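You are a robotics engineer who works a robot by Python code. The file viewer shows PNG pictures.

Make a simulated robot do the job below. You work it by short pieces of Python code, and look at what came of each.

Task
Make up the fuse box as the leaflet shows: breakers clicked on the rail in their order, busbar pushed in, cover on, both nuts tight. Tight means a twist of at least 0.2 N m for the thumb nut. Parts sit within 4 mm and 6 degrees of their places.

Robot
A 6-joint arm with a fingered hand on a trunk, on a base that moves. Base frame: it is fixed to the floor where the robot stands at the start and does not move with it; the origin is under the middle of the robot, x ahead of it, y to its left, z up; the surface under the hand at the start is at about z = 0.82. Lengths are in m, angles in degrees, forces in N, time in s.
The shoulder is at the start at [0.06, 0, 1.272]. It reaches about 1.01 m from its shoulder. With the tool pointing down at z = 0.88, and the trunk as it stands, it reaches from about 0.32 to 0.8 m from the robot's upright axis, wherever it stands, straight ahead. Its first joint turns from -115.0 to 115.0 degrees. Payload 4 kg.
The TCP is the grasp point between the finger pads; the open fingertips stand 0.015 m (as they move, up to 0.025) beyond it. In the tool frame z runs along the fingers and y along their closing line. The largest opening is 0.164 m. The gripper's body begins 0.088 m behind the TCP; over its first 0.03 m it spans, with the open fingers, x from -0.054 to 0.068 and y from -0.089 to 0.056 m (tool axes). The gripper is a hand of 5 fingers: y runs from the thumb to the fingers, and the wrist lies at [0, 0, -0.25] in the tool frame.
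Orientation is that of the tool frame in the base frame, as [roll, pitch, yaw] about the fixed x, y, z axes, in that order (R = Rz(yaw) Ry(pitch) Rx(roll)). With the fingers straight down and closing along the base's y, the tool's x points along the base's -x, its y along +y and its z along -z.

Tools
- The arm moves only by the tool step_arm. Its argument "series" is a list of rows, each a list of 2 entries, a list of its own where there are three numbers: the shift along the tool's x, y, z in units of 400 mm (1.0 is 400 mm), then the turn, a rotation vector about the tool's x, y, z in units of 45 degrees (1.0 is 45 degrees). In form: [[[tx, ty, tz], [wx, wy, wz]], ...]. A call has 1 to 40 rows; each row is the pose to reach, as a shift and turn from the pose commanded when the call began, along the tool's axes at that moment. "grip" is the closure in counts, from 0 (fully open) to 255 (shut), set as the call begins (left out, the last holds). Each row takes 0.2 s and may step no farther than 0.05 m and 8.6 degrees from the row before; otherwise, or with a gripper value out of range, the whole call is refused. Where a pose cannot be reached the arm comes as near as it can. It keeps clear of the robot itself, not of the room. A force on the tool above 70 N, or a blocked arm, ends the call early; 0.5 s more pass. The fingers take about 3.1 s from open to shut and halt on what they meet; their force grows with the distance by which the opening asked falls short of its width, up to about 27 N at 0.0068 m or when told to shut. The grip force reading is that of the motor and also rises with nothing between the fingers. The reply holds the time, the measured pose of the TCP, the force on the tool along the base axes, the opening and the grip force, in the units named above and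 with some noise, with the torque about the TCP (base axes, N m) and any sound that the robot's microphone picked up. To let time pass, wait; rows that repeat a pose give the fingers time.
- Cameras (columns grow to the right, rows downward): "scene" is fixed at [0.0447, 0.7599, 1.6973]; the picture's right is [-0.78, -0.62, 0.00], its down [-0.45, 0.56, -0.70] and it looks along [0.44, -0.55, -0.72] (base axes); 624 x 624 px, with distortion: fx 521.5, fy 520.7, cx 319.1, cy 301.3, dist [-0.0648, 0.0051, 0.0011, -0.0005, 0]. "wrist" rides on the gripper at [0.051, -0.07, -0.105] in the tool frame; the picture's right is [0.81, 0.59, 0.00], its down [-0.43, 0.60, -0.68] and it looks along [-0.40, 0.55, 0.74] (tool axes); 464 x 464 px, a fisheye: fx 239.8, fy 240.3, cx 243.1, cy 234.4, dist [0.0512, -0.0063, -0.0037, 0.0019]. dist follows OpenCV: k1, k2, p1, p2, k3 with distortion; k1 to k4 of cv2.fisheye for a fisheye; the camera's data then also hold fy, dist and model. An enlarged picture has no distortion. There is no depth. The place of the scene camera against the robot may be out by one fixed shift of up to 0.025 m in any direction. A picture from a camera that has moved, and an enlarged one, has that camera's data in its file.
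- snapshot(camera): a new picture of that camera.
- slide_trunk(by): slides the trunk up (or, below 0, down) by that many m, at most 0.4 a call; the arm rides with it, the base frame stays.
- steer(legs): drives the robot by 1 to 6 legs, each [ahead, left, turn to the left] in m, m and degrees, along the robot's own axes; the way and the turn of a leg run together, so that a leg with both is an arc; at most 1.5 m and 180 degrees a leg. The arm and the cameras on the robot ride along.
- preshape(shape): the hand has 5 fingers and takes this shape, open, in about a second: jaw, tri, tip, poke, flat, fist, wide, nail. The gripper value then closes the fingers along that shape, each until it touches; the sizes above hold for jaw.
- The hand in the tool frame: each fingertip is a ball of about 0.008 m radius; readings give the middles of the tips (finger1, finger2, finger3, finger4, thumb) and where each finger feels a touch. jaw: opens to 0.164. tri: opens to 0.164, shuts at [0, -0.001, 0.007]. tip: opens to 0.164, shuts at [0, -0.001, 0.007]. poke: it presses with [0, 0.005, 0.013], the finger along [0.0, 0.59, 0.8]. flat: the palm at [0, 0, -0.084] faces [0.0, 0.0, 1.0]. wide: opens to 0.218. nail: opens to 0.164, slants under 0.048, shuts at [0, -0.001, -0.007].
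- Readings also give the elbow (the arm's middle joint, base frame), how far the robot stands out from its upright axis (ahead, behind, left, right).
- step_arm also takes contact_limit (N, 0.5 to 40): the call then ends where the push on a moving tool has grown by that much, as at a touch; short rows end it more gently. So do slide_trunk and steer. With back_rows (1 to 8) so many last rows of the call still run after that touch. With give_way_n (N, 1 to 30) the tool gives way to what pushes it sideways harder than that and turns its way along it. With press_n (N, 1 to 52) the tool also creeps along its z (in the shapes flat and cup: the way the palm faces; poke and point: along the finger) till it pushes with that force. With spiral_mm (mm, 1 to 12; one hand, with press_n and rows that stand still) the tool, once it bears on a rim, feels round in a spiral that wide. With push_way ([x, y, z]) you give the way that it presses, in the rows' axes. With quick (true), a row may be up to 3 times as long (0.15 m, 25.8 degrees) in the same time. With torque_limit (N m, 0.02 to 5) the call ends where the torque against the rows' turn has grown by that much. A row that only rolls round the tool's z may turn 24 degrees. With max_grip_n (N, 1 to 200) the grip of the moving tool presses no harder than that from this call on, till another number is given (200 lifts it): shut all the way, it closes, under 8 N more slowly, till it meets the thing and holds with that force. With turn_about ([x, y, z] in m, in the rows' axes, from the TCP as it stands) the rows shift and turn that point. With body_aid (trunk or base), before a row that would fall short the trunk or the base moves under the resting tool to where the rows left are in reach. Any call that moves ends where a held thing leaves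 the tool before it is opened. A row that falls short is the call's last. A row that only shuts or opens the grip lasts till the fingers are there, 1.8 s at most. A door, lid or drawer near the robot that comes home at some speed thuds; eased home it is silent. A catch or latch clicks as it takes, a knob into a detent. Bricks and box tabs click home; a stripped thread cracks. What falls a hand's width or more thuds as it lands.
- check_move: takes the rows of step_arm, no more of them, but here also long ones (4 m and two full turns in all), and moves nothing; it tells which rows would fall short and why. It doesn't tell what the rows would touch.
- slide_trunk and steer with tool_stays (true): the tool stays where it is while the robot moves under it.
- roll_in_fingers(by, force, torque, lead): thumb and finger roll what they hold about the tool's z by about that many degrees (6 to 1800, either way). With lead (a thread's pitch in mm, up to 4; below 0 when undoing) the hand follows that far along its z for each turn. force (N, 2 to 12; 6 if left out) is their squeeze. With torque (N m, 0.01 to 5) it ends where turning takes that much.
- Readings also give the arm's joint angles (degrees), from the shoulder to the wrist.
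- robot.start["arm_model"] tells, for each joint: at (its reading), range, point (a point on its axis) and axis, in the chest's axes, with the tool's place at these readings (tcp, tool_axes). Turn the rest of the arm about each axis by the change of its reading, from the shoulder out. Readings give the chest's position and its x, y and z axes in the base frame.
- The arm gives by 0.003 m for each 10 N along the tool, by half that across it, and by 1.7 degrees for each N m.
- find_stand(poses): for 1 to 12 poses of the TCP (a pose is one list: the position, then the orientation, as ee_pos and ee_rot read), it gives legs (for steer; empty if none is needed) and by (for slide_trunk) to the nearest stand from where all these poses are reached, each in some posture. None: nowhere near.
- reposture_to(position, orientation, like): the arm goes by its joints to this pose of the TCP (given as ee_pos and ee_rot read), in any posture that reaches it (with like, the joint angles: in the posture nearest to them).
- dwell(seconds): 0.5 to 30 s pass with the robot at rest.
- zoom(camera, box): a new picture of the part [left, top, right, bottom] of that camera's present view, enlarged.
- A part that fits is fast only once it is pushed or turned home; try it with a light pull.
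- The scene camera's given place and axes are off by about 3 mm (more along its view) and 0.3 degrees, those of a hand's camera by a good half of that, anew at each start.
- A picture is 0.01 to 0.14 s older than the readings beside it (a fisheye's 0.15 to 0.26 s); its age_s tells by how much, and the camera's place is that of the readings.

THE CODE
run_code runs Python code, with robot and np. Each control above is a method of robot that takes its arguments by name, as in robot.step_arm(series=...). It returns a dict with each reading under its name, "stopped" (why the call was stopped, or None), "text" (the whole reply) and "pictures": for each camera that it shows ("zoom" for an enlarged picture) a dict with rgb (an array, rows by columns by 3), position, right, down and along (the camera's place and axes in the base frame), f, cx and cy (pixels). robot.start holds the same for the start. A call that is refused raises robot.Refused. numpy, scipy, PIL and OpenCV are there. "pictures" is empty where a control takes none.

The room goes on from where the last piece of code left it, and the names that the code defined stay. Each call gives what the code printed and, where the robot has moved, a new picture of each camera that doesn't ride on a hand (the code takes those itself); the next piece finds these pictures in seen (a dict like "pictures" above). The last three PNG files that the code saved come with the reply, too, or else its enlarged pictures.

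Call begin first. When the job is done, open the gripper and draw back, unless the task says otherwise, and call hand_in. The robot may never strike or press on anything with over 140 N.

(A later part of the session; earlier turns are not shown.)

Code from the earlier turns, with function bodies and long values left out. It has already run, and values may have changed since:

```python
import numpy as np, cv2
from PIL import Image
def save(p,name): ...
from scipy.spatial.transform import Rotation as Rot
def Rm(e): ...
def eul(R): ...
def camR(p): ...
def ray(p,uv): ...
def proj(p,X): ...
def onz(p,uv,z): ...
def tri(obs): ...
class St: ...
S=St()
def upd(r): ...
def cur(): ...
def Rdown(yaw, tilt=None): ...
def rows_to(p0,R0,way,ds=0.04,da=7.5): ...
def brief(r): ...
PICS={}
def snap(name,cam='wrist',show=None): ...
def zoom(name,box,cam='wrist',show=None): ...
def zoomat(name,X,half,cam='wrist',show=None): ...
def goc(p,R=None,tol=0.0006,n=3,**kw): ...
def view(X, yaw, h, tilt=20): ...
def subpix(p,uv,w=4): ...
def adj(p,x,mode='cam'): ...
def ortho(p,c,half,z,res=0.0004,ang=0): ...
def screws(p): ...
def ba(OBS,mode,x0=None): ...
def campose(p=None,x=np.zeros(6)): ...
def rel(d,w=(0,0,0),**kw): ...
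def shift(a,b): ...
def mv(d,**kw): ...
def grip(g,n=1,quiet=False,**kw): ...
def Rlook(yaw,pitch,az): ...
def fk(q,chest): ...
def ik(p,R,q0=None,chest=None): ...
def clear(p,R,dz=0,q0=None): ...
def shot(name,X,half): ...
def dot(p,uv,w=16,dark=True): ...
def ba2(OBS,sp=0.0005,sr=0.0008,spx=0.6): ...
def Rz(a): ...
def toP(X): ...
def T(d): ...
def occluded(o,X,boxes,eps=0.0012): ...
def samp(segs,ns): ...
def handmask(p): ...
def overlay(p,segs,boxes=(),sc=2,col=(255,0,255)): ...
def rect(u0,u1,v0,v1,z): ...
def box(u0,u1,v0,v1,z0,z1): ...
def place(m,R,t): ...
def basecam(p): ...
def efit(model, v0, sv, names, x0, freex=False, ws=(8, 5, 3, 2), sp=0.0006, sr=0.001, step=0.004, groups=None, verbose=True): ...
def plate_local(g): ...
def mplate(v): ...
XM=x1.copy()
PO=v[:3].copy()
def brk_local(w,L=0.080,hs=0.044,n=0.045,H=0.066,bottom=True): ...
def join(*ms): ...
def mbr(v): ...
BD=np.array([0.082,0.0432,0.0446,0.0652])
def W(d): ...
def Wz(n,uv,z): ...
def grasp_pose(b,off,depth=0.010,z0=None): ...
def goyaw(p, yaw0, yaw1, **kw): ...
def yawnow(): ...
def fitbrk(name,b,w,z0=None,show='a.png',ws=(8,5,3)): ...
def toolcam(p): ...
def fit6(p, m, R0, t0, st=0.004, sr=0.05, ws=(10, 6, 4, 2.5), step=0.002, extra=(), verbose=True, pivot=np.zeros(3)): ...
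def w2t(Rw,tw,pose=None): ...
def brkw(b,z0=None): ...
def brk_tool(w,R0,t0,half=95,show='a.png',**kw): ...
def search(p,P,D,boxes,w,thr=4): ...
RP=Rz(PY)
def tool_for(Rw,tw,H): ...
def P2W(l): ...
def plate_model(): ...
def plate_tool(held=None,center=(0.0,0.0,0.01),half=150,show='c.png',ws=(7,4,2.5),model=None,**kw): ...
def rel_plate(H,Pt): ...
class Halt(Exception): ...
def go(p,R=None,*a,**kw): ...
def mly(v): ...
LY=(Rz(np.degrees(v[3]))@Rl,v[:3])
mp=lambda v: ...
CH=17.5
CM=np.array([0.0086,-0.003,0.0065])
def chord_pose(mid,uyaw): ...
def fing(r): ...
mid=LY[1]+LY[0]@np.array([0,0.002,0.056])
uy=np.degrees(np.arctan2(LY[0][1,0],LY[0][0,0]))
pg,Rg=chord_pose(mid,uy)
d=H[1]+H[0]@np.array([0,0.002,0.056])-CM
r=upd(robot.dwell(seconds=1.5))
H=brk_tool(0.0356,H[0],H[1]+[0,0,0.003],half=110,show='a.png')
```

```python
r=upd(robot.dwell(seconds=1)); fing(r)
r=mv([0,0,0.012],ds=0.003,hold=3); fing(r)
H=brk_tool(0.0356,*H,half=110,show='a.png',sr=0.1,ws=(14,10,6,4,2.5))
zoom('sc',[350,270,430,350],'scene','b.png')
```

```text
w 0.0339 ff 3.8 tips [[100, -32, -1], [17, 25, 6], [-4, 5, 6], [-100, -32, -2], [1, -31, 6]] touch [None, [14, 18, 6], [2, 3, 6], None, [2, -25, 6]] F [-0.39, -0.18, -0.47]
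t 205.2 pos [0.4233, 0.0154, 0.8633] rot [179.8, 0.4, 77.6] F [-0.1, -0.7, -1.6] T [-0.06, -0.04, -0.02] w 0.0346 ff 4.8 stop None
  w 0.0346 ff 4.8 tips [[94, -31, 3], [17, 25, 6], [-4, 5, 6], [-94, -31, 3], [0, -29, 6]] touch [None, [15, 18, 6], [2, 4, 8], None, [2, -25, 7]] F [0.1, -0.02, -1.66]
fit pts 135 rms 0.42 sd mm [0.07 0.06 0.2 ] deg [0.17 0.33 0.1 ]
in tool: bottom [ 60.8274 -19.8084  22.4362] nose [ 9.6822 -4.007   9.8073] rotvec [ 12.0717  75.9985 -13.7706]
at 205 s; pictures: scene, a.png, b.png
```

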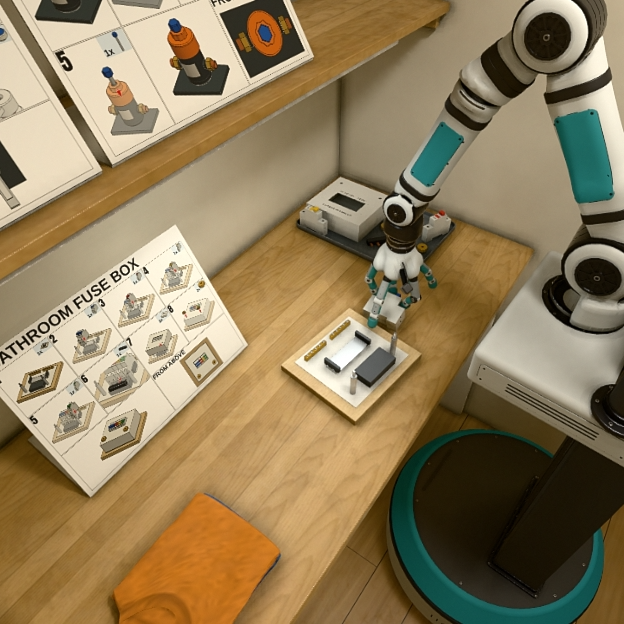

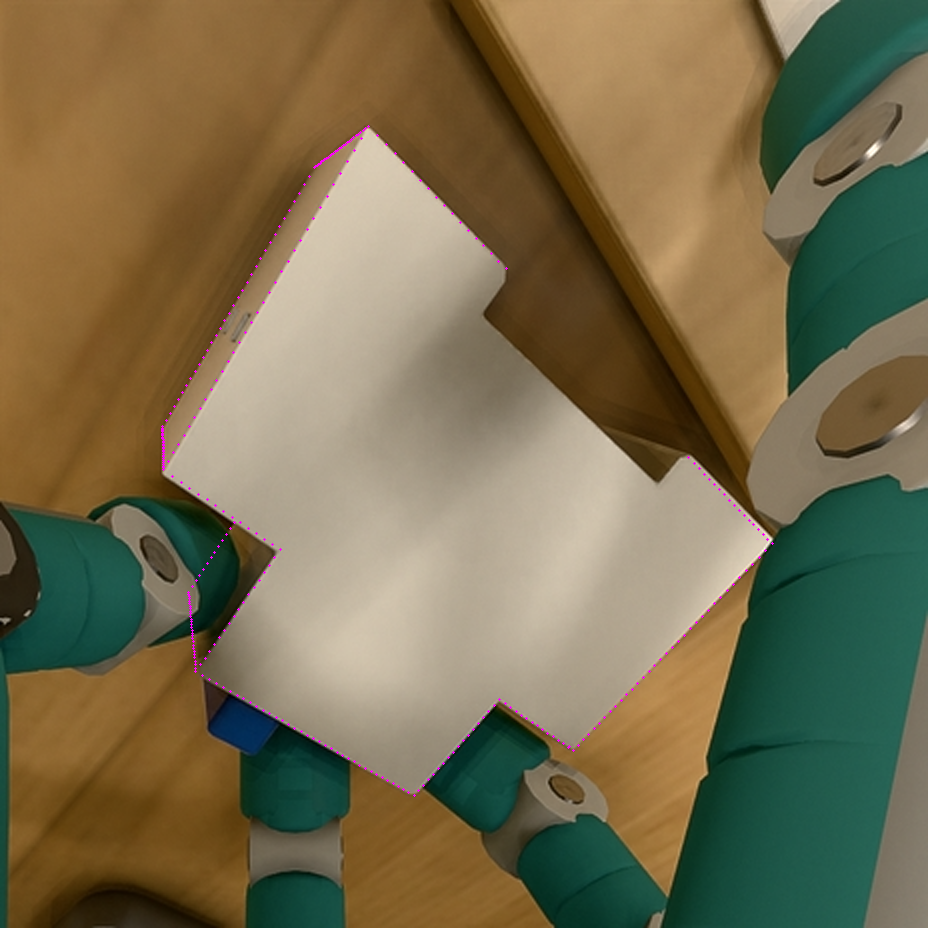

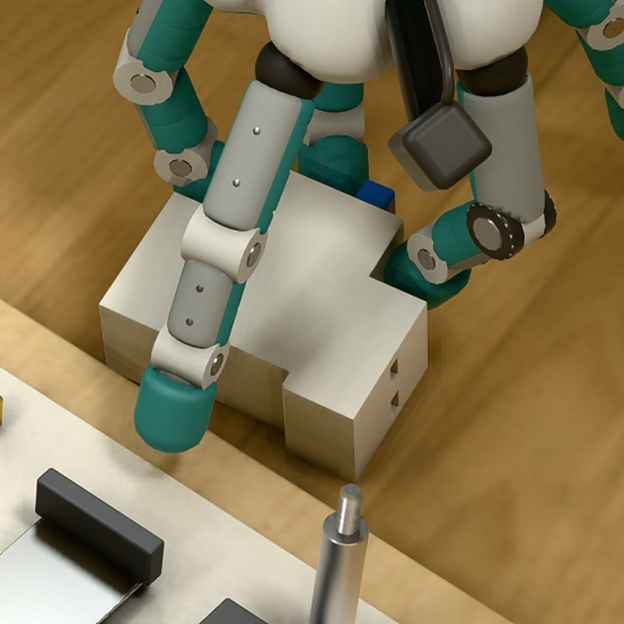

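```python
r=mv([-0.015,-0.06,0],ds=0.006); fing(r)
def state(show='a.png',ws=(14,10,6,4,2.5),H0=None):
    global H
    H=brk_tool(0.0356,*(H0 or H),half=110,show=show,sr=0.1,ws=ws)
    Rw=S.cR@H[0]; tw=S.cp+S.cR@H[1]; E=tw+Rw@[0,-0.0178,0]
    print('tilt from upright',np.degrees(np.arccos(Rw[2,2])).round(1),'edge',E,'pinch in breaker',(H[0].T@(CM-H[1])*1000).round(1)); return Rw,tw,E
Rw,tw,E=state(None)
def arc(E,u,deg,n):
    mid=S.cp+S.cR@CM; way=[]
    for i in range(1,n+1):
        m=E+Rot.from_rotvec(-u*np.radians(deg*i/n)).as_matrix()@(mid-E); way.append((m-S.cR@CM,S.cR))
    rows=rows_to(S.cp,S.cR,way); r=upd(robot.step_arm(series=rows+[rows[-1]]*2)); S.cp=way[-1][0]; brief(r); fing(r); return r
def Hpred(deg):
    Rr=Rot.from_rotvec(-H[0][:,0]*np.radians(deg)).as_matrix(); return Rr@H[0],CM+Rr@(H[1]-CM)
arc(E,Rw[:,0],18,8)
Rw,tw,E=state(H0=Hpred(15))
zoom('sc',[370,250,450,330],'scene','b.png')
```

```text
t 208.4 pos [0.4087, -0.0433, 0.8616] rot [179.9, 0.3, 77.6] F [-1.0, 0.2, -1.3] T [-0.01, -0.04, 0.0] w 0.0346 ff 5.1 stop None
  w 0.0346 ff 5.1 tips [[94, -31, 3], [17, 25, 6], [-4, 5, 6], [-94, -31, 3], [0, -29, 6]] touch [None, [15, 19, 6], [2, 3, 8], None, [2, -25, 6]] F [-1.0, 0.2, -1.3]
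fit pts 126 rms 0.37 sd mm [0.07 0.06 0.2 ] deg [0.17 0.33 0.1 ]
in tool: bottom [ 61.0265 -19.8509  21.7128] nose [ 9.7443 -4.0302  9.6777] rotvec [ 12.0161  76.6565 -13.8845]
tilt from upright 77.2 edge [0.4015 0.0166 0.8227] pinch in breaker [ 0.6  2.8 57.1]
t 210.5 pos [0.407, -0.0287, 0.8757] rot [179.9, 0.4, 77.7] F [-0.6, 0.2, -2.1] T [-0.05, 0.0, 0.0] w 0.0346 ff 5.2 stop None
  w 0.0346 ff 5.2 tips [[94, -31, 3], [17, 25, 6], [-5, 4, 6], [-94, -31, 3], [0, -29, 6]] touch [None, [15, 18, 5], [-1, 6, 14], None, [2, -25, 6]] F [-0.48, 0.37, -2.1]
fit pts 138 rms 0.4 sd mm [0.06 0.06 0.28] deg [0.16 0.36 0.08]
in tool: bottom [ 56.0778 -20.0142  35.3202] nose [ 9.0418 -3.7879 11.8827] rotvec [ 11.9651  63.8794 -15.0094]
tilt from upright 64.7 edge [0.3995 0.0206 0.8246] pinch in breaker [ 0.4  4.6 57.9]
at 211 s; pictures: scene, a.png, b.png
```

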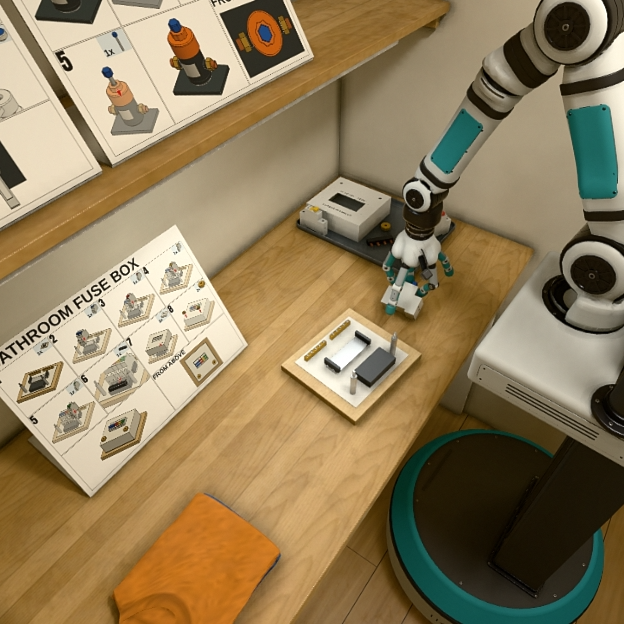

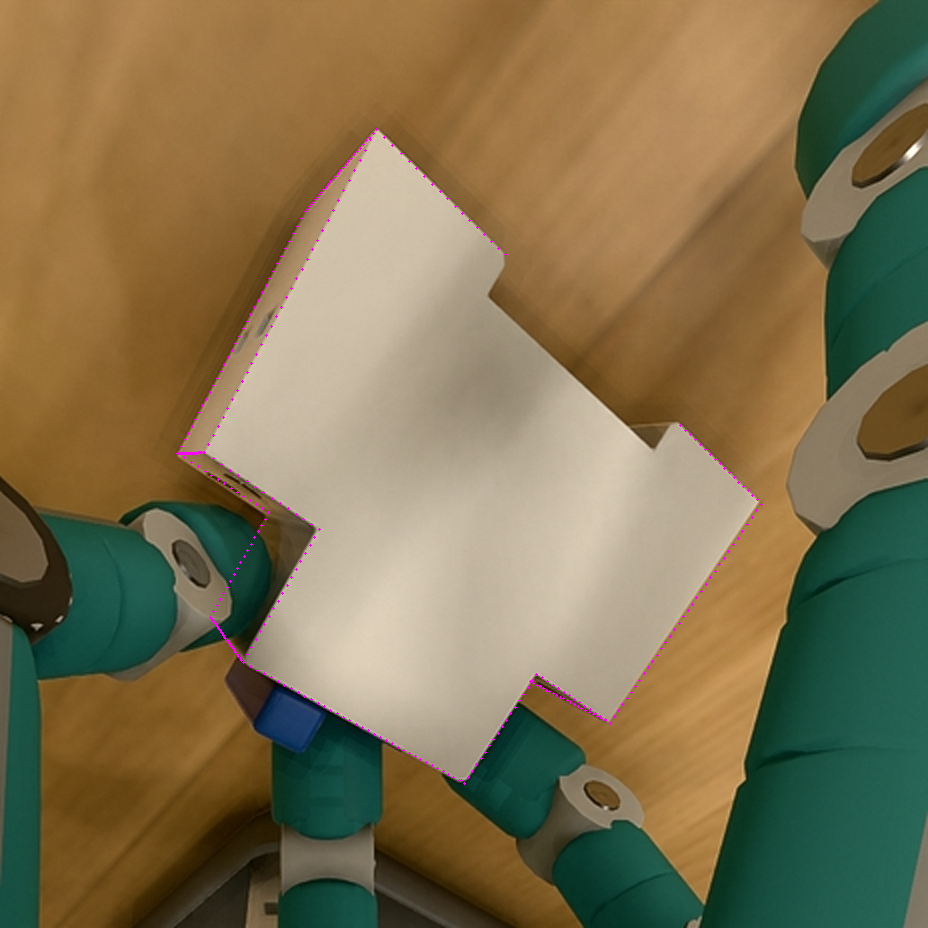

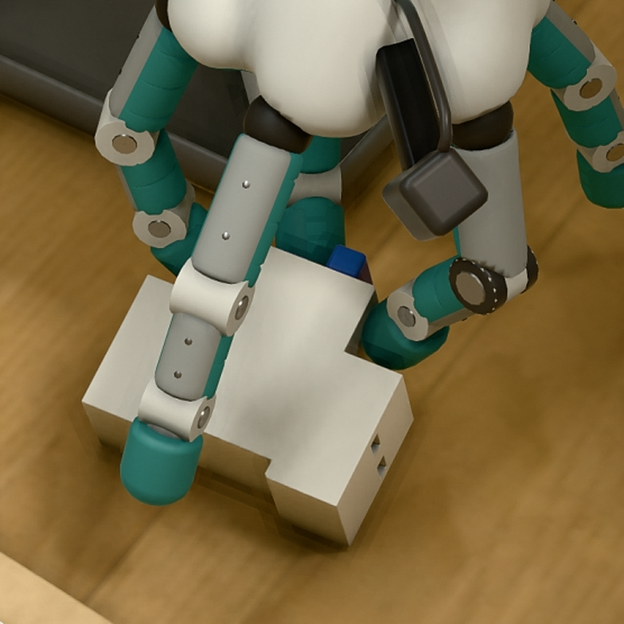

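```python
ZTAB=0.822
def lean(deg,hedge,xy,n=6):
    u=(S.cR@H[0])[:,0].copy(); u[2]=0; u/=np.linalg.norm(u); way=[]; mid0=S.cp+S.cR@CM
    for i in range(1,n+1):
        R=Rot.from_rotvec(-u*np.radians(deg*i/n)).as_matrix()@S.cR
        e=R@(H[1]+H[0]@[0,-0.0178,0]-CM); m=np.r_[mid0[:2]+(np.array(xy)-mid0[:2])*i/n,ZTAB+hedge-e[2]]
        way.append((m-R@CM,R))
    rows=rows_to(S.cp,S.cR,way); print(robot.check_move(series=rows)['text'][:200])
    r=upd(robot.step_arm(series=rows+[rows[-1]]*2)); S.cp,S.cR=way[-1]; brief(r); fing(r)
    print('finger1 bottom over table',(S.cp+S.cR@np.array(r['fingertips'][0]))[2]-0.008-ZTAB)
    return r
lean(15,0.003,[0.40,-0.025]); Rw,tw,E=state(None,ws=(6,4,2.5))
lean(15,0.003,[0.40,-0.028]); Rw,tw,E=state(ws=(6,4,2.5))
zoom('sc',[360,250,460,350],'scene','b.png')
```

```text
every row is in reach
fingertips at the last pose, as now bent (base frame): [[0.392, 0.062, 0.859], [0.429, -0.023, 0.88], [0.405, -0.039, 0.884], [0.352, -0.116, 0.906], [0.372, -0.028, 0.88]]
t 212.2 pos [0.4005, -0.0312, 0.8878] rot [175.2, 14.4, 76.8] F [-0.5, 1.2, -1.3] T [-0.03, -0.03, 0.03] w 0.0346 ff 4.8 stop None
  w 0.0346 ff 4.8 tips [[94, -31, 3], [17, 25, 6], [-5, 4, 6], [-94, -31, 3], [0, -29, 6]] touch [None, [15, 18, 6], [0, 6, 14], None, [2, -25, 6]] F [0.33, 0.03, -1.92]
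finger1 bottom over table 0.029015592403971002
fit pts 136 rms 0.35 sd mm [0.06 0.06 0.2 ] deg [0.14 0.27 0.09]
in tool: bottom [ 56.108  -19.9659  35.9658] nose [ 9.0325 -3.8283 12.5463] rotvec [ 11.8528  63.9212 -14.9952]
tilt from upright 49.7 edge [0.3951 0.0041 0.8244] pinch in breaker [ 0.5  5.2 58.2]
every row is in reach
fingertips at the last pose, as now bent (base frame): [[0.393, 0.051, 0.844], [0.429, -0.025, 0.886], [0.405, -0.041, 0.894], [0.351, -0.109, 0.933], [0.372, -0.03, 0.886]]
t 214.1 pos [0.4028, -0.0321, 0.8967] rot [169.4, 28.6, 74.8] F [-0.3, 0.0, -1.5] T [-0.01, 0.05, 0.04] w 0.0346 ff 5.0 stop None
  w 0.0346 ff 5.0 tips [[94, -31, 3], [17, 25, 6], [-5, 4, 6], [-94, -31, 3], [0, -29, 6]] touch [None, [15, 16, 6], [0, 6, 13], None, [2, -25, 6]] F [0.1, -0.26, -1.78]
finger1 bottom over table 0.013364883864313892
fit pts 138 rms 0.43 sd mm [0.06 0.06 0.22] deg [0.16 0.3  0.08]
in tool: bottom [ 56.1872 -19.9515  35.746 ] nose [ 9.2392 -3.8133 12.0723] rotvec [ 11.8908  63.6136 -14.9512]
tilt from upright 34.4 edge [ 0.3965 -0.014   0.8252] pinch in breaker [ 0.4  4.7 58.2]
at 214 s; pictures: scene, a.png, b.png
```

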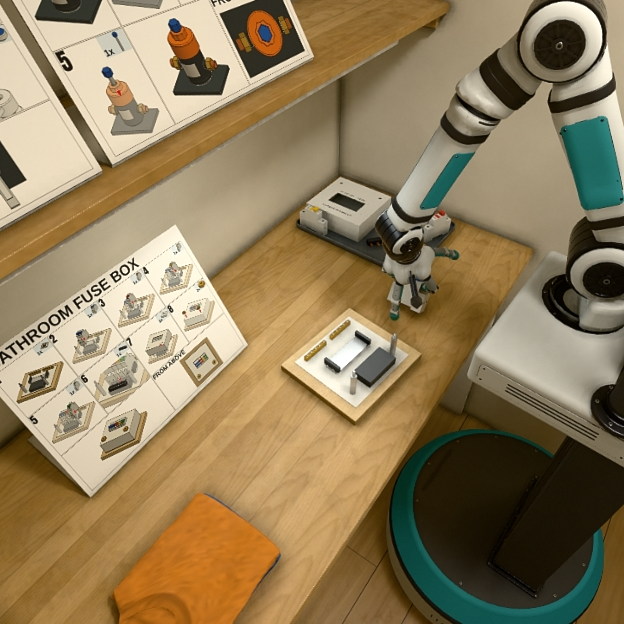

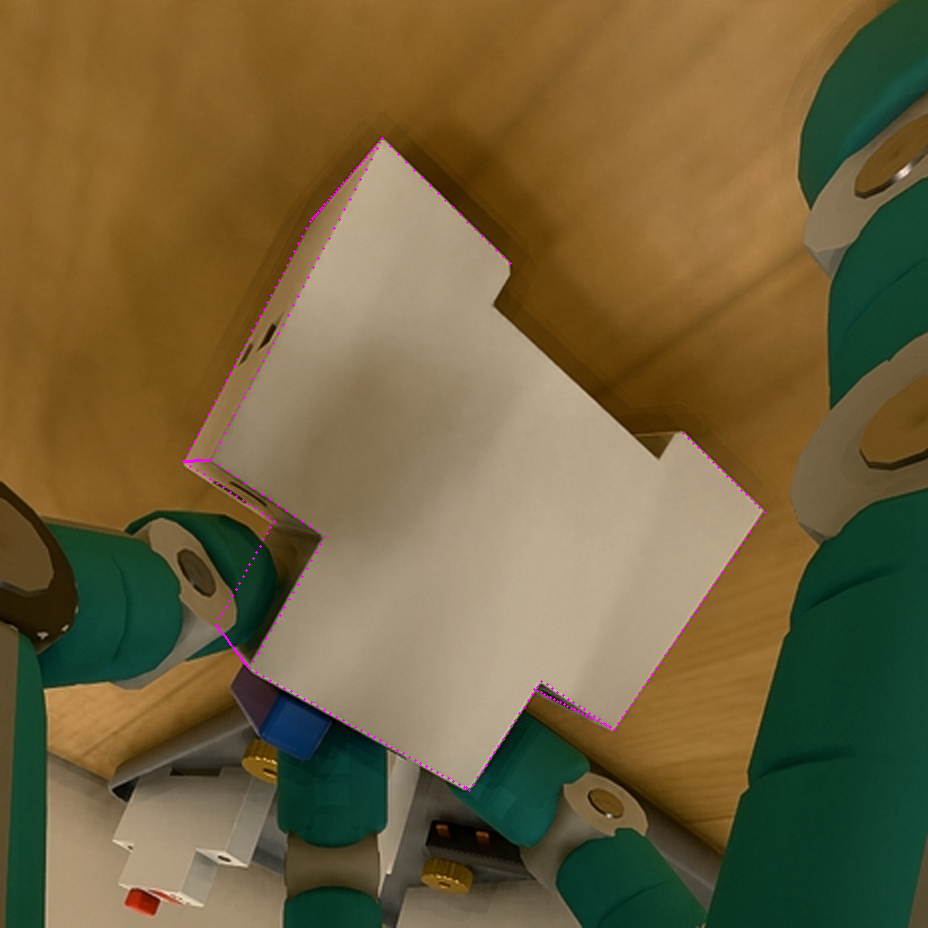

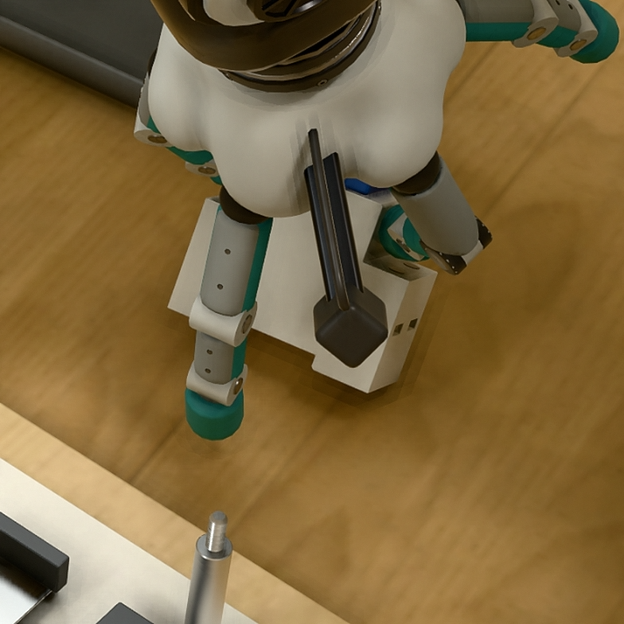

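```python
lean(9,0.002,[0.40,-0.026],n=4); Rw,tw,E=state(None,ws=(6,4,2.5))
r=grip(150,3,True,max_grip_n=200); print(r['text'])
zoom('sc',[360,250,460,350],'scene','b.png'); snap('t',show='a.png')
```

```text
every row is in reach
fingertips at the last pose, as now bent (base frame): [[0.393, 0.046, 0.832], [0.429, -0.023, 0.887], [0.405, -0.037, 0.896], [0.35, -0.098, 0.945], [0.372, -0.028, 0.886]]
t 215.6 pos [0.4025, -0.0287, 0.8965] rot [165.9, 36.9, 72.7] F [-0.1, 0.4, -1.2] T [0.0, 0.0, 0.0] w 0.0346 ff 5.0 stop None
  w 0.0346 ff 5.0 tips [[94, -31, 3], [17, 25, 6], [-4, 4, 6], [-94, -31, 3], [0, -29, 6]] touch [None, [16, 18, 6], [1, 4, 11], None, [2, -25, 6]] F [0.05, 0.09, -2.04]
finger1 bottom over table 0.0017080006786143187
fit pts 139 rms 0.46 sd mm [0.07 0.07 0.23] deg [0.17 0.28 0.1 ]
in tool: bottom [ 56.4016 -20.0033  35.3276] nose [ 9.3474 -3.7628 11.9364] rotvec [ 11.9456  63.9393 -15.0691]
tilt from upright 25.7 edge [ 0.3973 -0.0211  0.8241] pinch in breaker [ 0.3  4.5 58.2]
clock: 217.8
ee_pos: [0.4026, -0.0282, 0.896]
ee_rot: [165.9, 36.7, 72.8]
ft_force: [-1.2, 0.4, 0.0]
mean force: [-0.2, 0.03, -0.4]
ft_torque: [0.0, 0.0, 0.01]
gripper_width: 0.0667
finger_force: 0.1
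shape: tip
fingertips: [[0.1119, -0.0358, -0.0104], [0.0239, 0.0338, 0.0073], [-0.0252, 0.0347, 0.0069], [-0.1106, -0.036, -0.0095], [0.0001, -0.0422, 0.0073]]
joint angles: [-21.4, 25.9, 0.0, 136.2, -56.4, 46.6, 84.1]
elbow: [0.2358, 0.0736, 1.4647]
joints allow a turn about the tool's z of: [80.0, -250.0]
trunk travel left (down, up): [-0.692, 0.298]
robot x, y, heading: [0.0002, -0.0021, 0.1]
stands out: [0.477, 0.308, 0.308, 0.308]
chest position: [0.0013, 0.0018, 1.1635]
chest axes: [[1.0, 0.0, -0.001], [0.0, 1.0, -0.0013], [0.001, 0.0013, 1.0]]
at 218 s; pictures: scene, b.png, a.png
```

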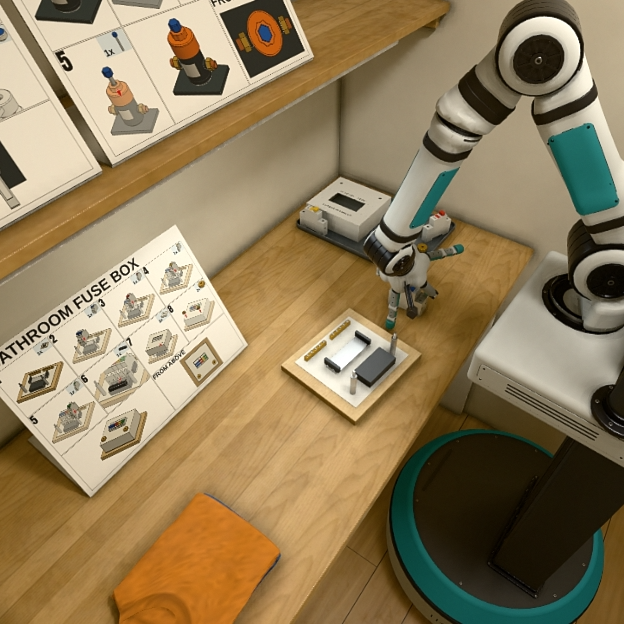

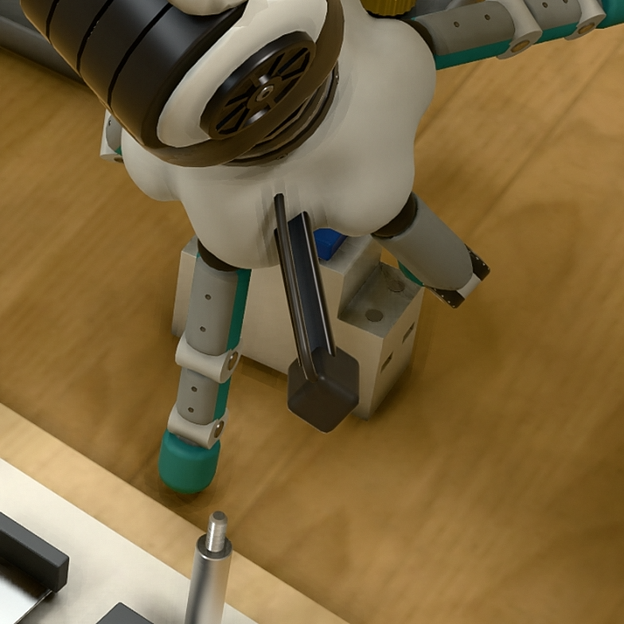

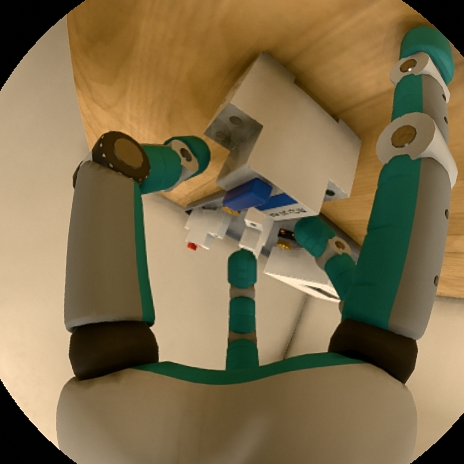

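```python
mv([0,0,0.08],ds=0.01,contact_limit=4)
bl=np.array([0.396,-0.003,5.5])
go([0.40,0.0,0.98],Rdown(-60),grip=140); go([0.40,-0.003,0.93],Rdown(bl[2])); upd(robot.dwell(seconds=0.5))
shot('g',[bl[0],bl[1],0.86],85)
bl,z0=fitbrk('g',bl,0.0356,ZTAB,ws=(14,9,5,3)); print(bl,z0)
```

```text
t 222.0 pos [0.4006, -0.0286, 0.9761] rot [165.9, 36.8, 72.8] F [-0.3, -0.3, 0.2] T [0.0, 0.0, 0.0] w 0.0667 ff 0.2 stop None
t 224.1 pos [0.4009, 0.0001, 0.9797] rot [179.7, -0.1, 119.8] F [-0.1, -0.1, 0.3] T [0.0, -0.04, -0.01] w 0.0725 ff 0.1 stop None
t 226.2 pos [0.4005, -0.0028, 0.9296] rot [-180.0, -0.2, -174.5] F [-0.8, 0.3, -0.3] T [-0.01, 0.0, -0.01] w 0.0725 ff 0.1 stop None
pts 34 rms 0.88
[ 0.3976 -0.0049  5.7351] 0.8204702261512031
at 227 s; pictures: scene, a.png
```

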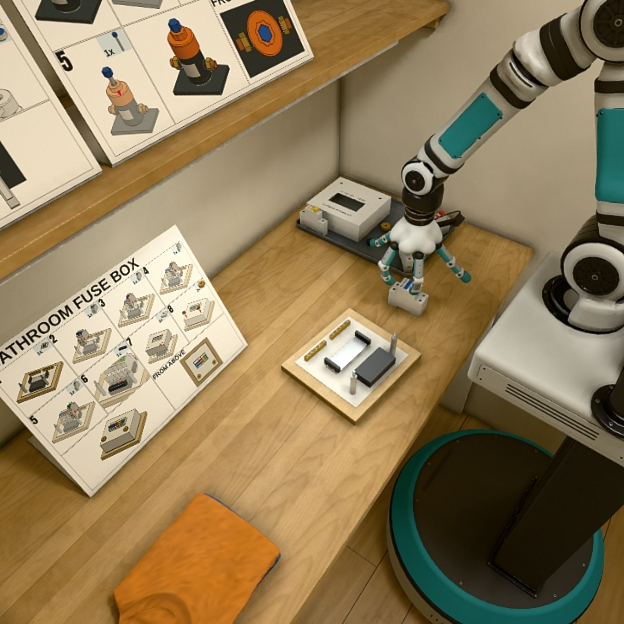

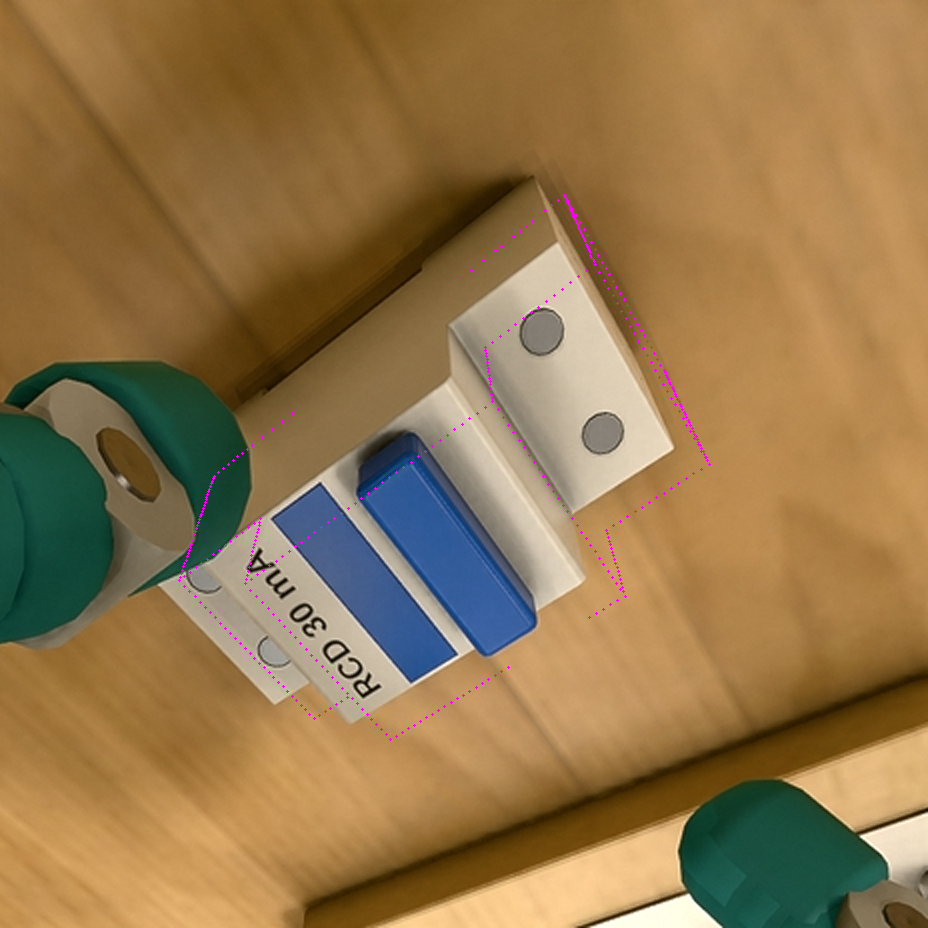

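```python
a,b,c=[Wz('g',np.array(uv)/2,ZTAB+BD[3]) for uv in [(447,381),(585,579),(352,723)]]
bl=np.r_[((a+c)/2)[:2],np.degrees(np.arctan2(*(c-b)[1::-1]))]; print(bl)
bl,z0=fitbrk('g',bl,0.0356,ZTAB,ws=(6,4,3),show=None); print(bl,z0)
RW=np.diag([-1.,1,-1]); GP=np.array([0,-0.0028,0.0065])
upd(robot.preshape(shape='tri'))
go([bl[0],bl[1]+0.003,0.92],Rdown(bl[2]),grip=160); grip(160,2,True)
H=brk_tool(0.0356,*w2t(*brkw(bl,ZTAB)),half=110,show=None,sr=0.01)
d=H[1]+H[0]@np.array([0,0,0.048])-GP; print(d)
mv(S.cR@np.array([d[0],d[1],0])); r=mv([0,0,-d[2]],contact_limit=3)
H=brk_tool(0.0356,H[0],H[1]-d,half=110,show='a.png',sr=0.01)
d=H[1]+H[0]@np.array([0,0,0.048])-GP; print(d)
```

```text
[ 0.4009 -0.0112  5.1615]
pts 134 rms 0.43
[ 0.4011 -0.0111  4.763 ] 0.8214799021224664
t 228.3 pos [0.4003, -0.0091, 0.9214] rot [180.0, -0.1, -175.3] F [-0.4, 0.3, 0.0] T [-0.02, 0.03, 0.03] w 0.1417 ff 0.1 stop None
fit pts 157 rms 0.24 sd mm [0.09 0.1  0.23] deg [0.13 0.12 0.12]
in tool: bottom [-0.6569 -2.719  98.2895] nose [-0.328  -2.5742 43.2907] rotvec [-0.1506 -0.3876 89.9873]
[-0.0004  0.0002  0.0438]
t 230.3 pos [0.4007, -0.0086, 0.9214] rot [-179.9, -0.1, -175.2] F [-0.5, -1.0, 0.6] T [0.01, 0.03, 0.0] w 0.0602 ff 0.0 stop None
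t 232.4 pos [0.4016, -0.009, 0.8765] rot [-179.9, -0.2, -175.2] F [0.0, -0.6, -0.2] T [-0.03, -0.02, -0.01] w 0.0616 ff 0.1 stop None
fit pts 158 rms 0.28 sd mm [0.06 0.08 0.15] deg [0.11 0.09 0.09]
in tool: bottom [ 1.2422 -4.5067 55.2235] nose [ 1.7057 -4.2779  0.2259] rotvec [-0.1916 -0.5664 89.9351]
[ 0.0016 -0.0015  0.0007]
at 232 s; pictures: scene, a.png
```

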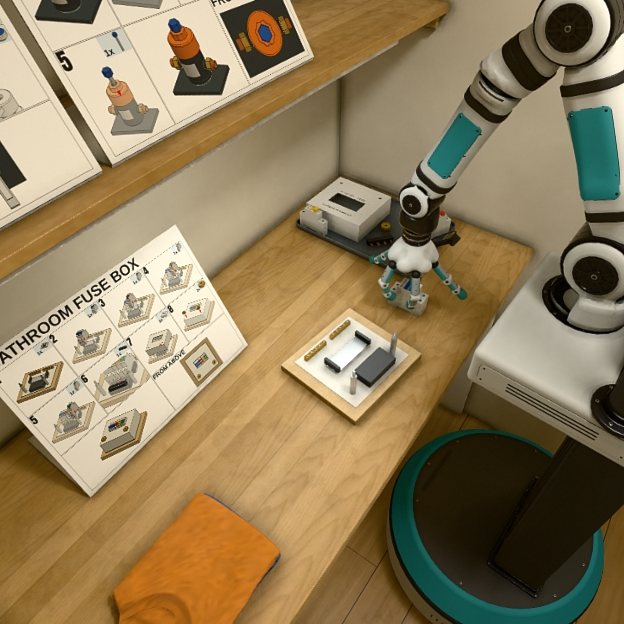

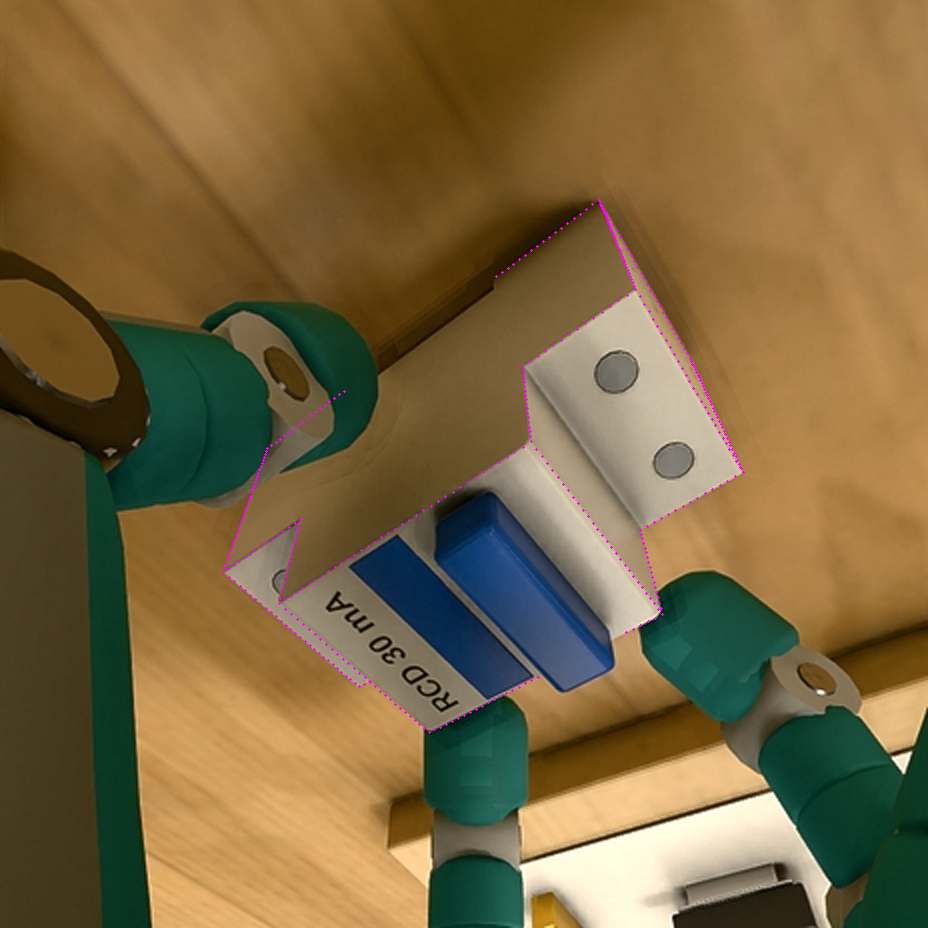

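```python
mv(S.cR@np.array([0.0012,-0.001,0]))
r=grip(255,4,True,max_grip_n=22); fing(r)
r=upd(robot.dwell(seconds=1)); fing(r)
r=mv([0,0,0.01],ds=0.004); fing(r)
r=upd(robot.dwell(seconds=4)); fing(r)
H=brk_tool(0.0356,RW,np.array([0,-0.003,0.055]),half=110,show='a.png')
r=upd(robot.dwell(seconds=6)); fing(r)
H=brk_tool(0.0356,*H,half=110,show=None)
```

```text
t 233.0 pos [0.4012, -0.0085, 0.8754] rot [-179.9, -0.1, -175.3] F [0.7, -0.4, -0.2] T [-0.01, -0.01, -0.01] w 0.0616 ff 0.1 stop None
  w 0.037 ff 21.7 tips [[99, -32, 0], [13, 20, 6], [-14, 20, 6], [-97, -32, 2], [0, -25, 6]] touch [None, [12, 15, 6], [-13, 15, 6], None, [0, -21, 6]] F [-0.07, 0.01, 0.15]
  w 0.037 ff 22.5 tips [[99, -32, 0], [13, 20, 5], [-14, 20, 6], [-97, -32, 2], [0, -26, 6]] touch [None, [14, 15, 6], [-13, 15, 6], None, [-1, -21, 5]] F [-0.25, 0.26, 0.02]
t 237.6 pos [0.4009, -0.0083, 0.8877] rot [180.0, -0.1, -175.3] F [0.3, -0.2, -1.5] T [-0.02, 0.02, -0.03] w 0.0374 ff 22.0 stop None
  w 0.0374 ff 22.0 tips [[99, -32, 0], [13, 20, 5], [-14, 20, 6], [-97, -32, 2], [0, -26, 6]] touch [None, [14, 14, 5], [-13, 14, 6], None, [0, -20, 6]] F [0.3, -0.2, -1.5]
  w 0.0366 ff 21.8 tips [[99, -32, 0], [15, 20, 6], [-14, 18, 5], [-98, -32, 2], [0, -28, 6]] touch [None, [15, 13, 6], [-14, 13, 6], None, [0, -22, 6]] F [-0.1, 0.06, -2.05]
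fit pts 126 rms 0.3 sd mm [0.07 0.1  0.19] deg [0.13 0.1  0.11]
in tool: bottom [ 0.4079 -3.426  53.0327] nose [ 0.271  -4.4069 -1.9584] rotvec [-0.6901  0.9152 90.0643]
  w 0.0357 ff 22.3 tips [[99, -32, 0], [13, 19, 6], [-14, 18, 6], [-98, -33, 1], [0, -28, 6]] touch [None, [14, 14, 5], [-14, 13, 6], None, [0, -22, 6]] F [0.01, -0.09, -2.09]
fit pts 133 rms 0.26 sd mm [0.07 0.09 0.15] deg [0.13 0.09 0.12]
in tool: bottom [-0.3111 -3.982  53.2133] nose [ 0.3342 -4.4304 -1.7811] rotvec [-0.8963 -0.158  90.4112]
at 248 s; pictures: scene, a.png
```

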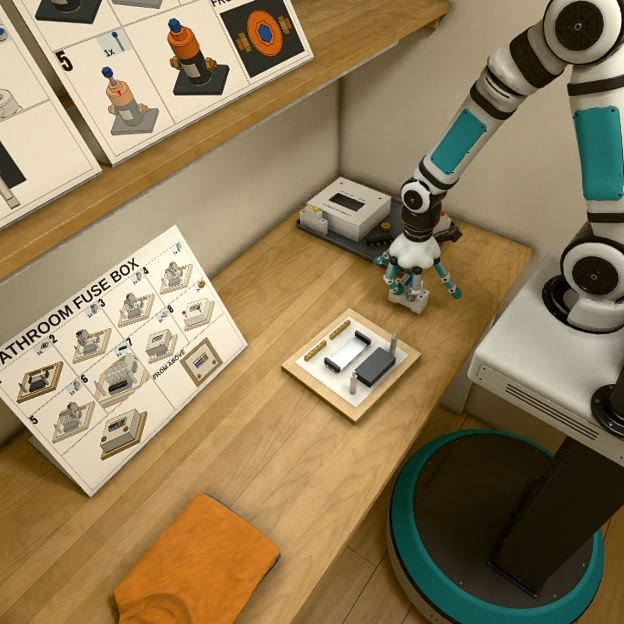

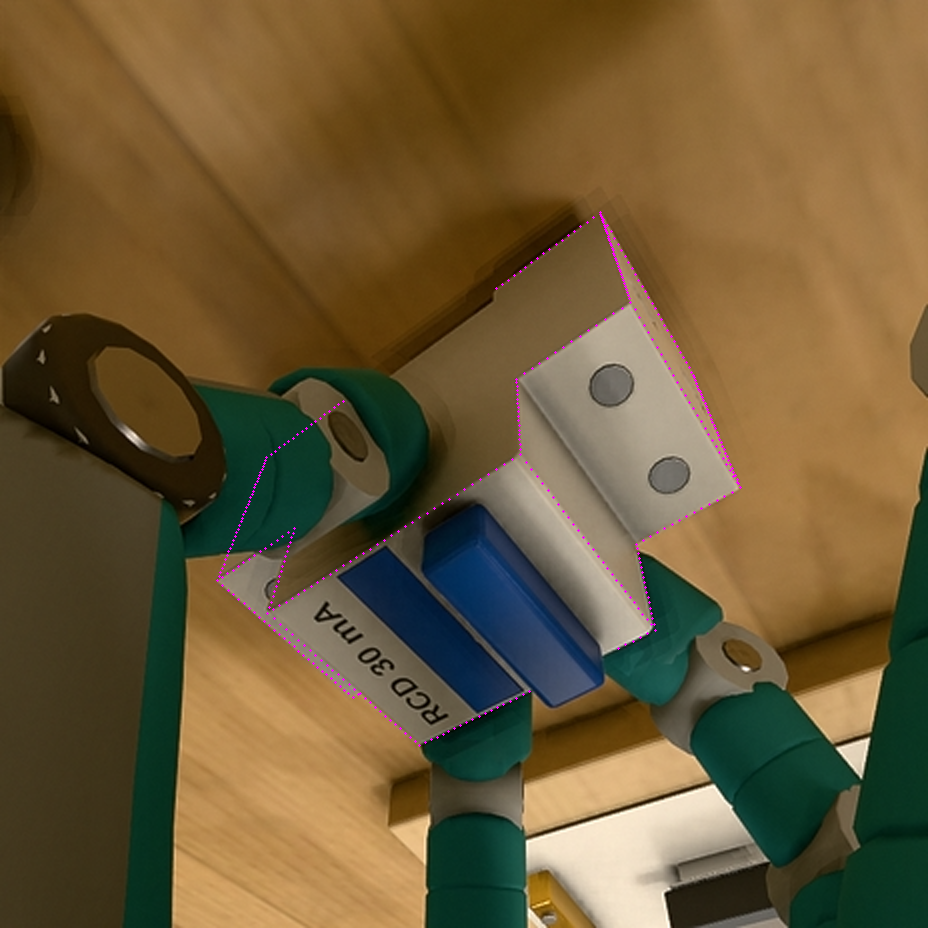

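```python
HB=H; HW=0.0356
def zoomfor(P_tool,pad=8):
    uv=proj(toolcam(PICS['w1']),P_tool); lo=uv.min(0)-pad; hi=uv.max(0)+pad; c=(lo+hi)/2; half=min((hi-lo).max()/2,200)
    c=np.clip(c,half,464-half); return [c[0]-half,c[1]-half,c[0]+half,c[1]+half]
def plate_tool(held=None,center=(0.0,0.0,0.01),half=115,show='c.png',ws=(7,4,2.5),model=None,**kw):
    Rt,tt=w2t(RP,PO); c=proj(toolcam(PICS['w1']),tt+Rt@np.array(center))[0]; c=np.clip(c,[half,half+20],464-half)
    p=toolcam(zoom('gp',[c[0]-half,c[1]-half,c[0]+half,c[1]+half])); m=model or plate_model()
    ex=[] if held is None else [(R_,c_,h_+0.002) for R_,c_,h_ in held[1]]
    R,t=fit6(p,m,Rt,tt,st=0.002,sr=0.004,ws=ws,extra=ex,step=0.003,pivot=np.array(center),**kw)
    if show:
        mm=place(m,R,t); mm=join(mm,held) if held else mm
        Image.fromarray(overlay(p,*mm)).save(show)
    return R,t
def measure(show='c.png',ws=(6,4,2.5)):
    global HB
    upd(robot.dwell(seconds=0.5))
    HB=brk_tool(HW,*HB,half=100,show='b.png' if show else None,ws=ws,sr=0.03)
    Pt=plate_tool(place(brk_local(HW,*BD),*HB),show=show,center=(0.012,HV,0.01)); return rel_plate(HB,Pt)
HV=0.0275
pt,Rt=tool_for(RP,P2W([0.012,HV,0.033]),HB)
go([S.cp[0],S.cp[1],pt[2]+0.005],ds=0.015)
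r=go(pt+[0,0,0.005],Rt,ds=0.015,da=3); fing(r)
r=go(pt,Rt,contact_limit=4)
Rr,tr=measure()
```

```text
t 248.9 pos [0.4005, -0.0082, 0.9338] rot [-179.9, -0.1, -175.3] F [0.7, 0.6, -2.1] T [-0.02, 0.0, 0.0] w 0.0357 ff 22.5 stop None
t 252.8 pos [0.4151, 0.2375, 0.931] rot [-179.4, -0.7, 176.7] F [0.0, -0.7, -2.3] T [-0.02, -0.02, -0.03] w 0.0363 ff 22.1 stop None
  w 0.0363 ff 22.1 tips [[99, -32, 0], [14, 18, 6], [-14, 18, 6], [-98, -33, 1], [0, -28, 6]] touch [None, [14, 13, 6], [-14, 12, 6], None, [0, -23, 6]] F [0.0, -0.7, -2.3]
t 253.4 pos [0.412, 0.2373, 0.9271] rot [-179.5, -0.7, 176.7] F [-0.7, -0.5, -1.3] T [0.03, 0.02, -0.01] w 0.0361 ff 22.3 stop None
fit pts 112 rms 0.39 sd mm [0.07 0.08 0.14] deg [0.13 0.09 0.13]
in tool: bottom [-0.2869 -4.1148 53.0741] nose [ 0.4237 -4.9234 -1.9154] rotvec [-1.2437  0.0835 90.2944]
fit pts 173 rms 0.27 sd mm [0.06 0.07 0.19] deg [0.12 0.15 0.06]
in plate frame: pos mm [11.3164 28.4928 33.4926] rotvec [ 0.2242 -0.0165  0.1416]
at 254 s; pictures: scene, b.png, c.png
```

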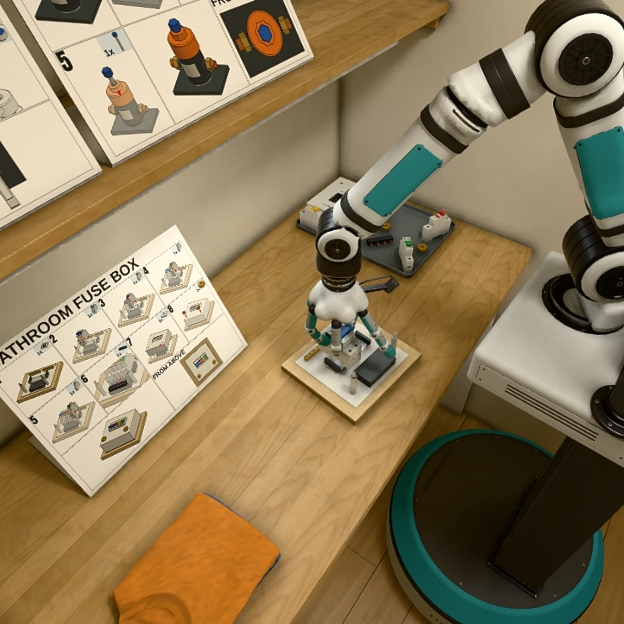

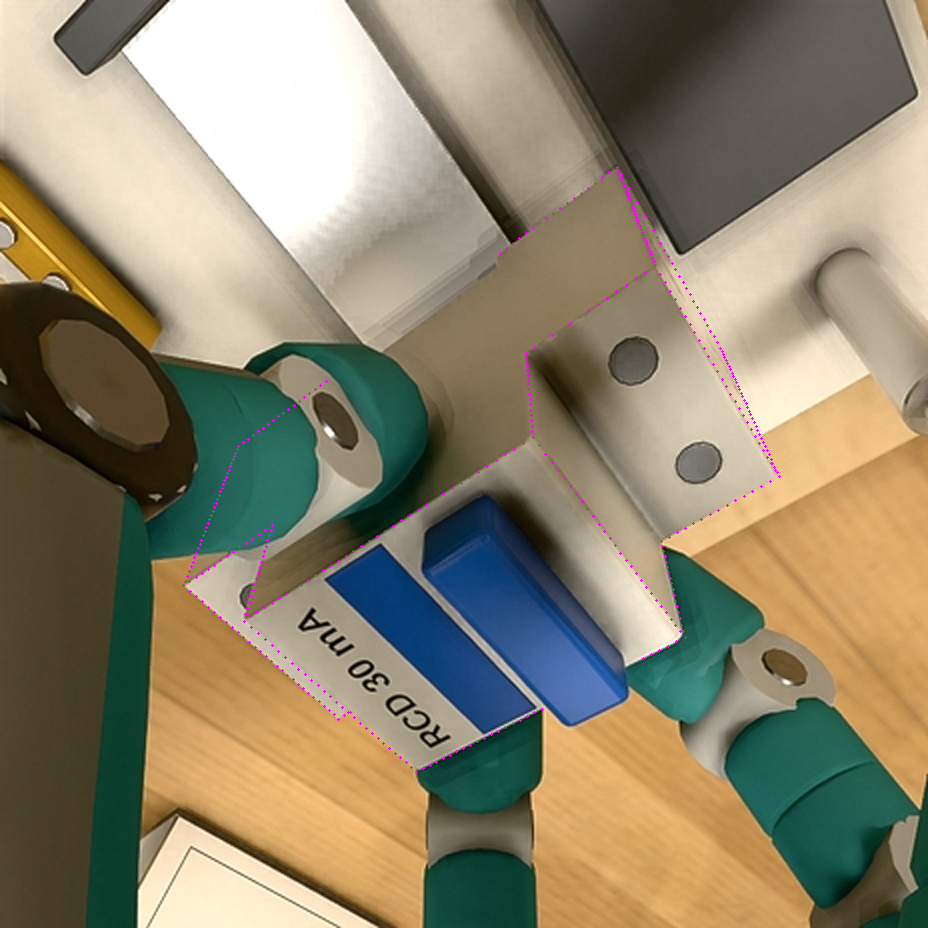

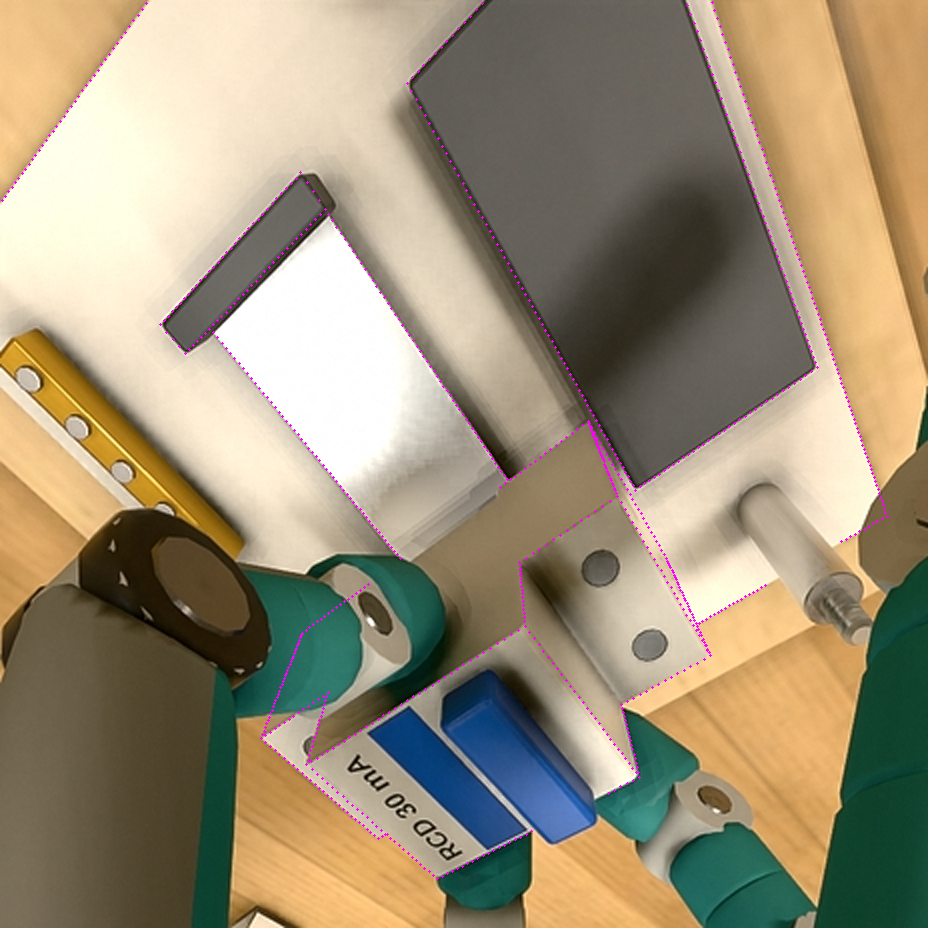

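```python
def correct(Rr,tr,tgt,rot=True,**kw):
    # move so that the held part's origin goes to tgt (plate frame), level
    ow=S.cp+S.cR@HB[1]; dR=RP@Rr.T@RP.T if rot else np.eye(3)
    Rn=dR@S.cR; pn=ow+RP@(np.array(tgt)-tr)-Rn@HB[1]
    kw.setdefault('gain',0); return go(pn,Rn,**kw)
r=correct(Rr,tr,[0.0122,0.0258,0.027],contact_limit=4); Rr,tr=measure(None)
r=correct(Rr,tr,[0.0122,0.0262,0.011],rot=False,contact_limit=4); Rr,tr=measure()
```

```text
t 254.5 pos [0.4152, 0.2344, 0.9213] rot [-179.5, -0.7, 176.7] F [0.5, -0.5, -2.3] T [-0.02, -0.03, -0.01] w 0.0361 ff 21.9 stop None
fit pts 115 rms 0.39 sd mm [0.07 0.09 0.14] deg [0.13 0.1  0.13]
in tool: bottom [-0.3202 -4.104  53.1373] nose [ 0.4354 -4.8869 -1.8519] rotvec [-1.2599  0.0267 90.3939]
fit pts 172 rms 0.3 sd mm [0.06 0.06 0.18] deg [0.11 0.14 0.06]
in plate frame: pos mm [12.9416 25.6163 26.088 ] rotvec [ 0.1564 -0.0536  0.0336]
t 256.0 pos [0.4152, 0.2353, 0.9056] rot [-179.5, -0.7, 176.7] F [0.3, 0.2, -2.5] T [0.03, -0.01, 0.0] w 0.0361 ff 22.2 stop None
fit pts 106 rms 0.36 sd mm [0.07 0.08 0.14] deg [0.13 0.13 0.13]
in tool: bottom [-0.5164 -4.0359 53.3022] nose [ 0.4154 -4.7957 -1.6847] rotvec [-1.3863 -0.1352 90.4692]
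fit pts 138 rms 0.18 sd mm [0.06 0.07 0.15] deg [0.11 0.13 0.07]
in plate frame: pos mm [13.2389 26.4674 11.7315] rotvec [ 0.1647 -0.3629 -0.07  ]
at 256 s; pictures: scene, b.png, c.png
```

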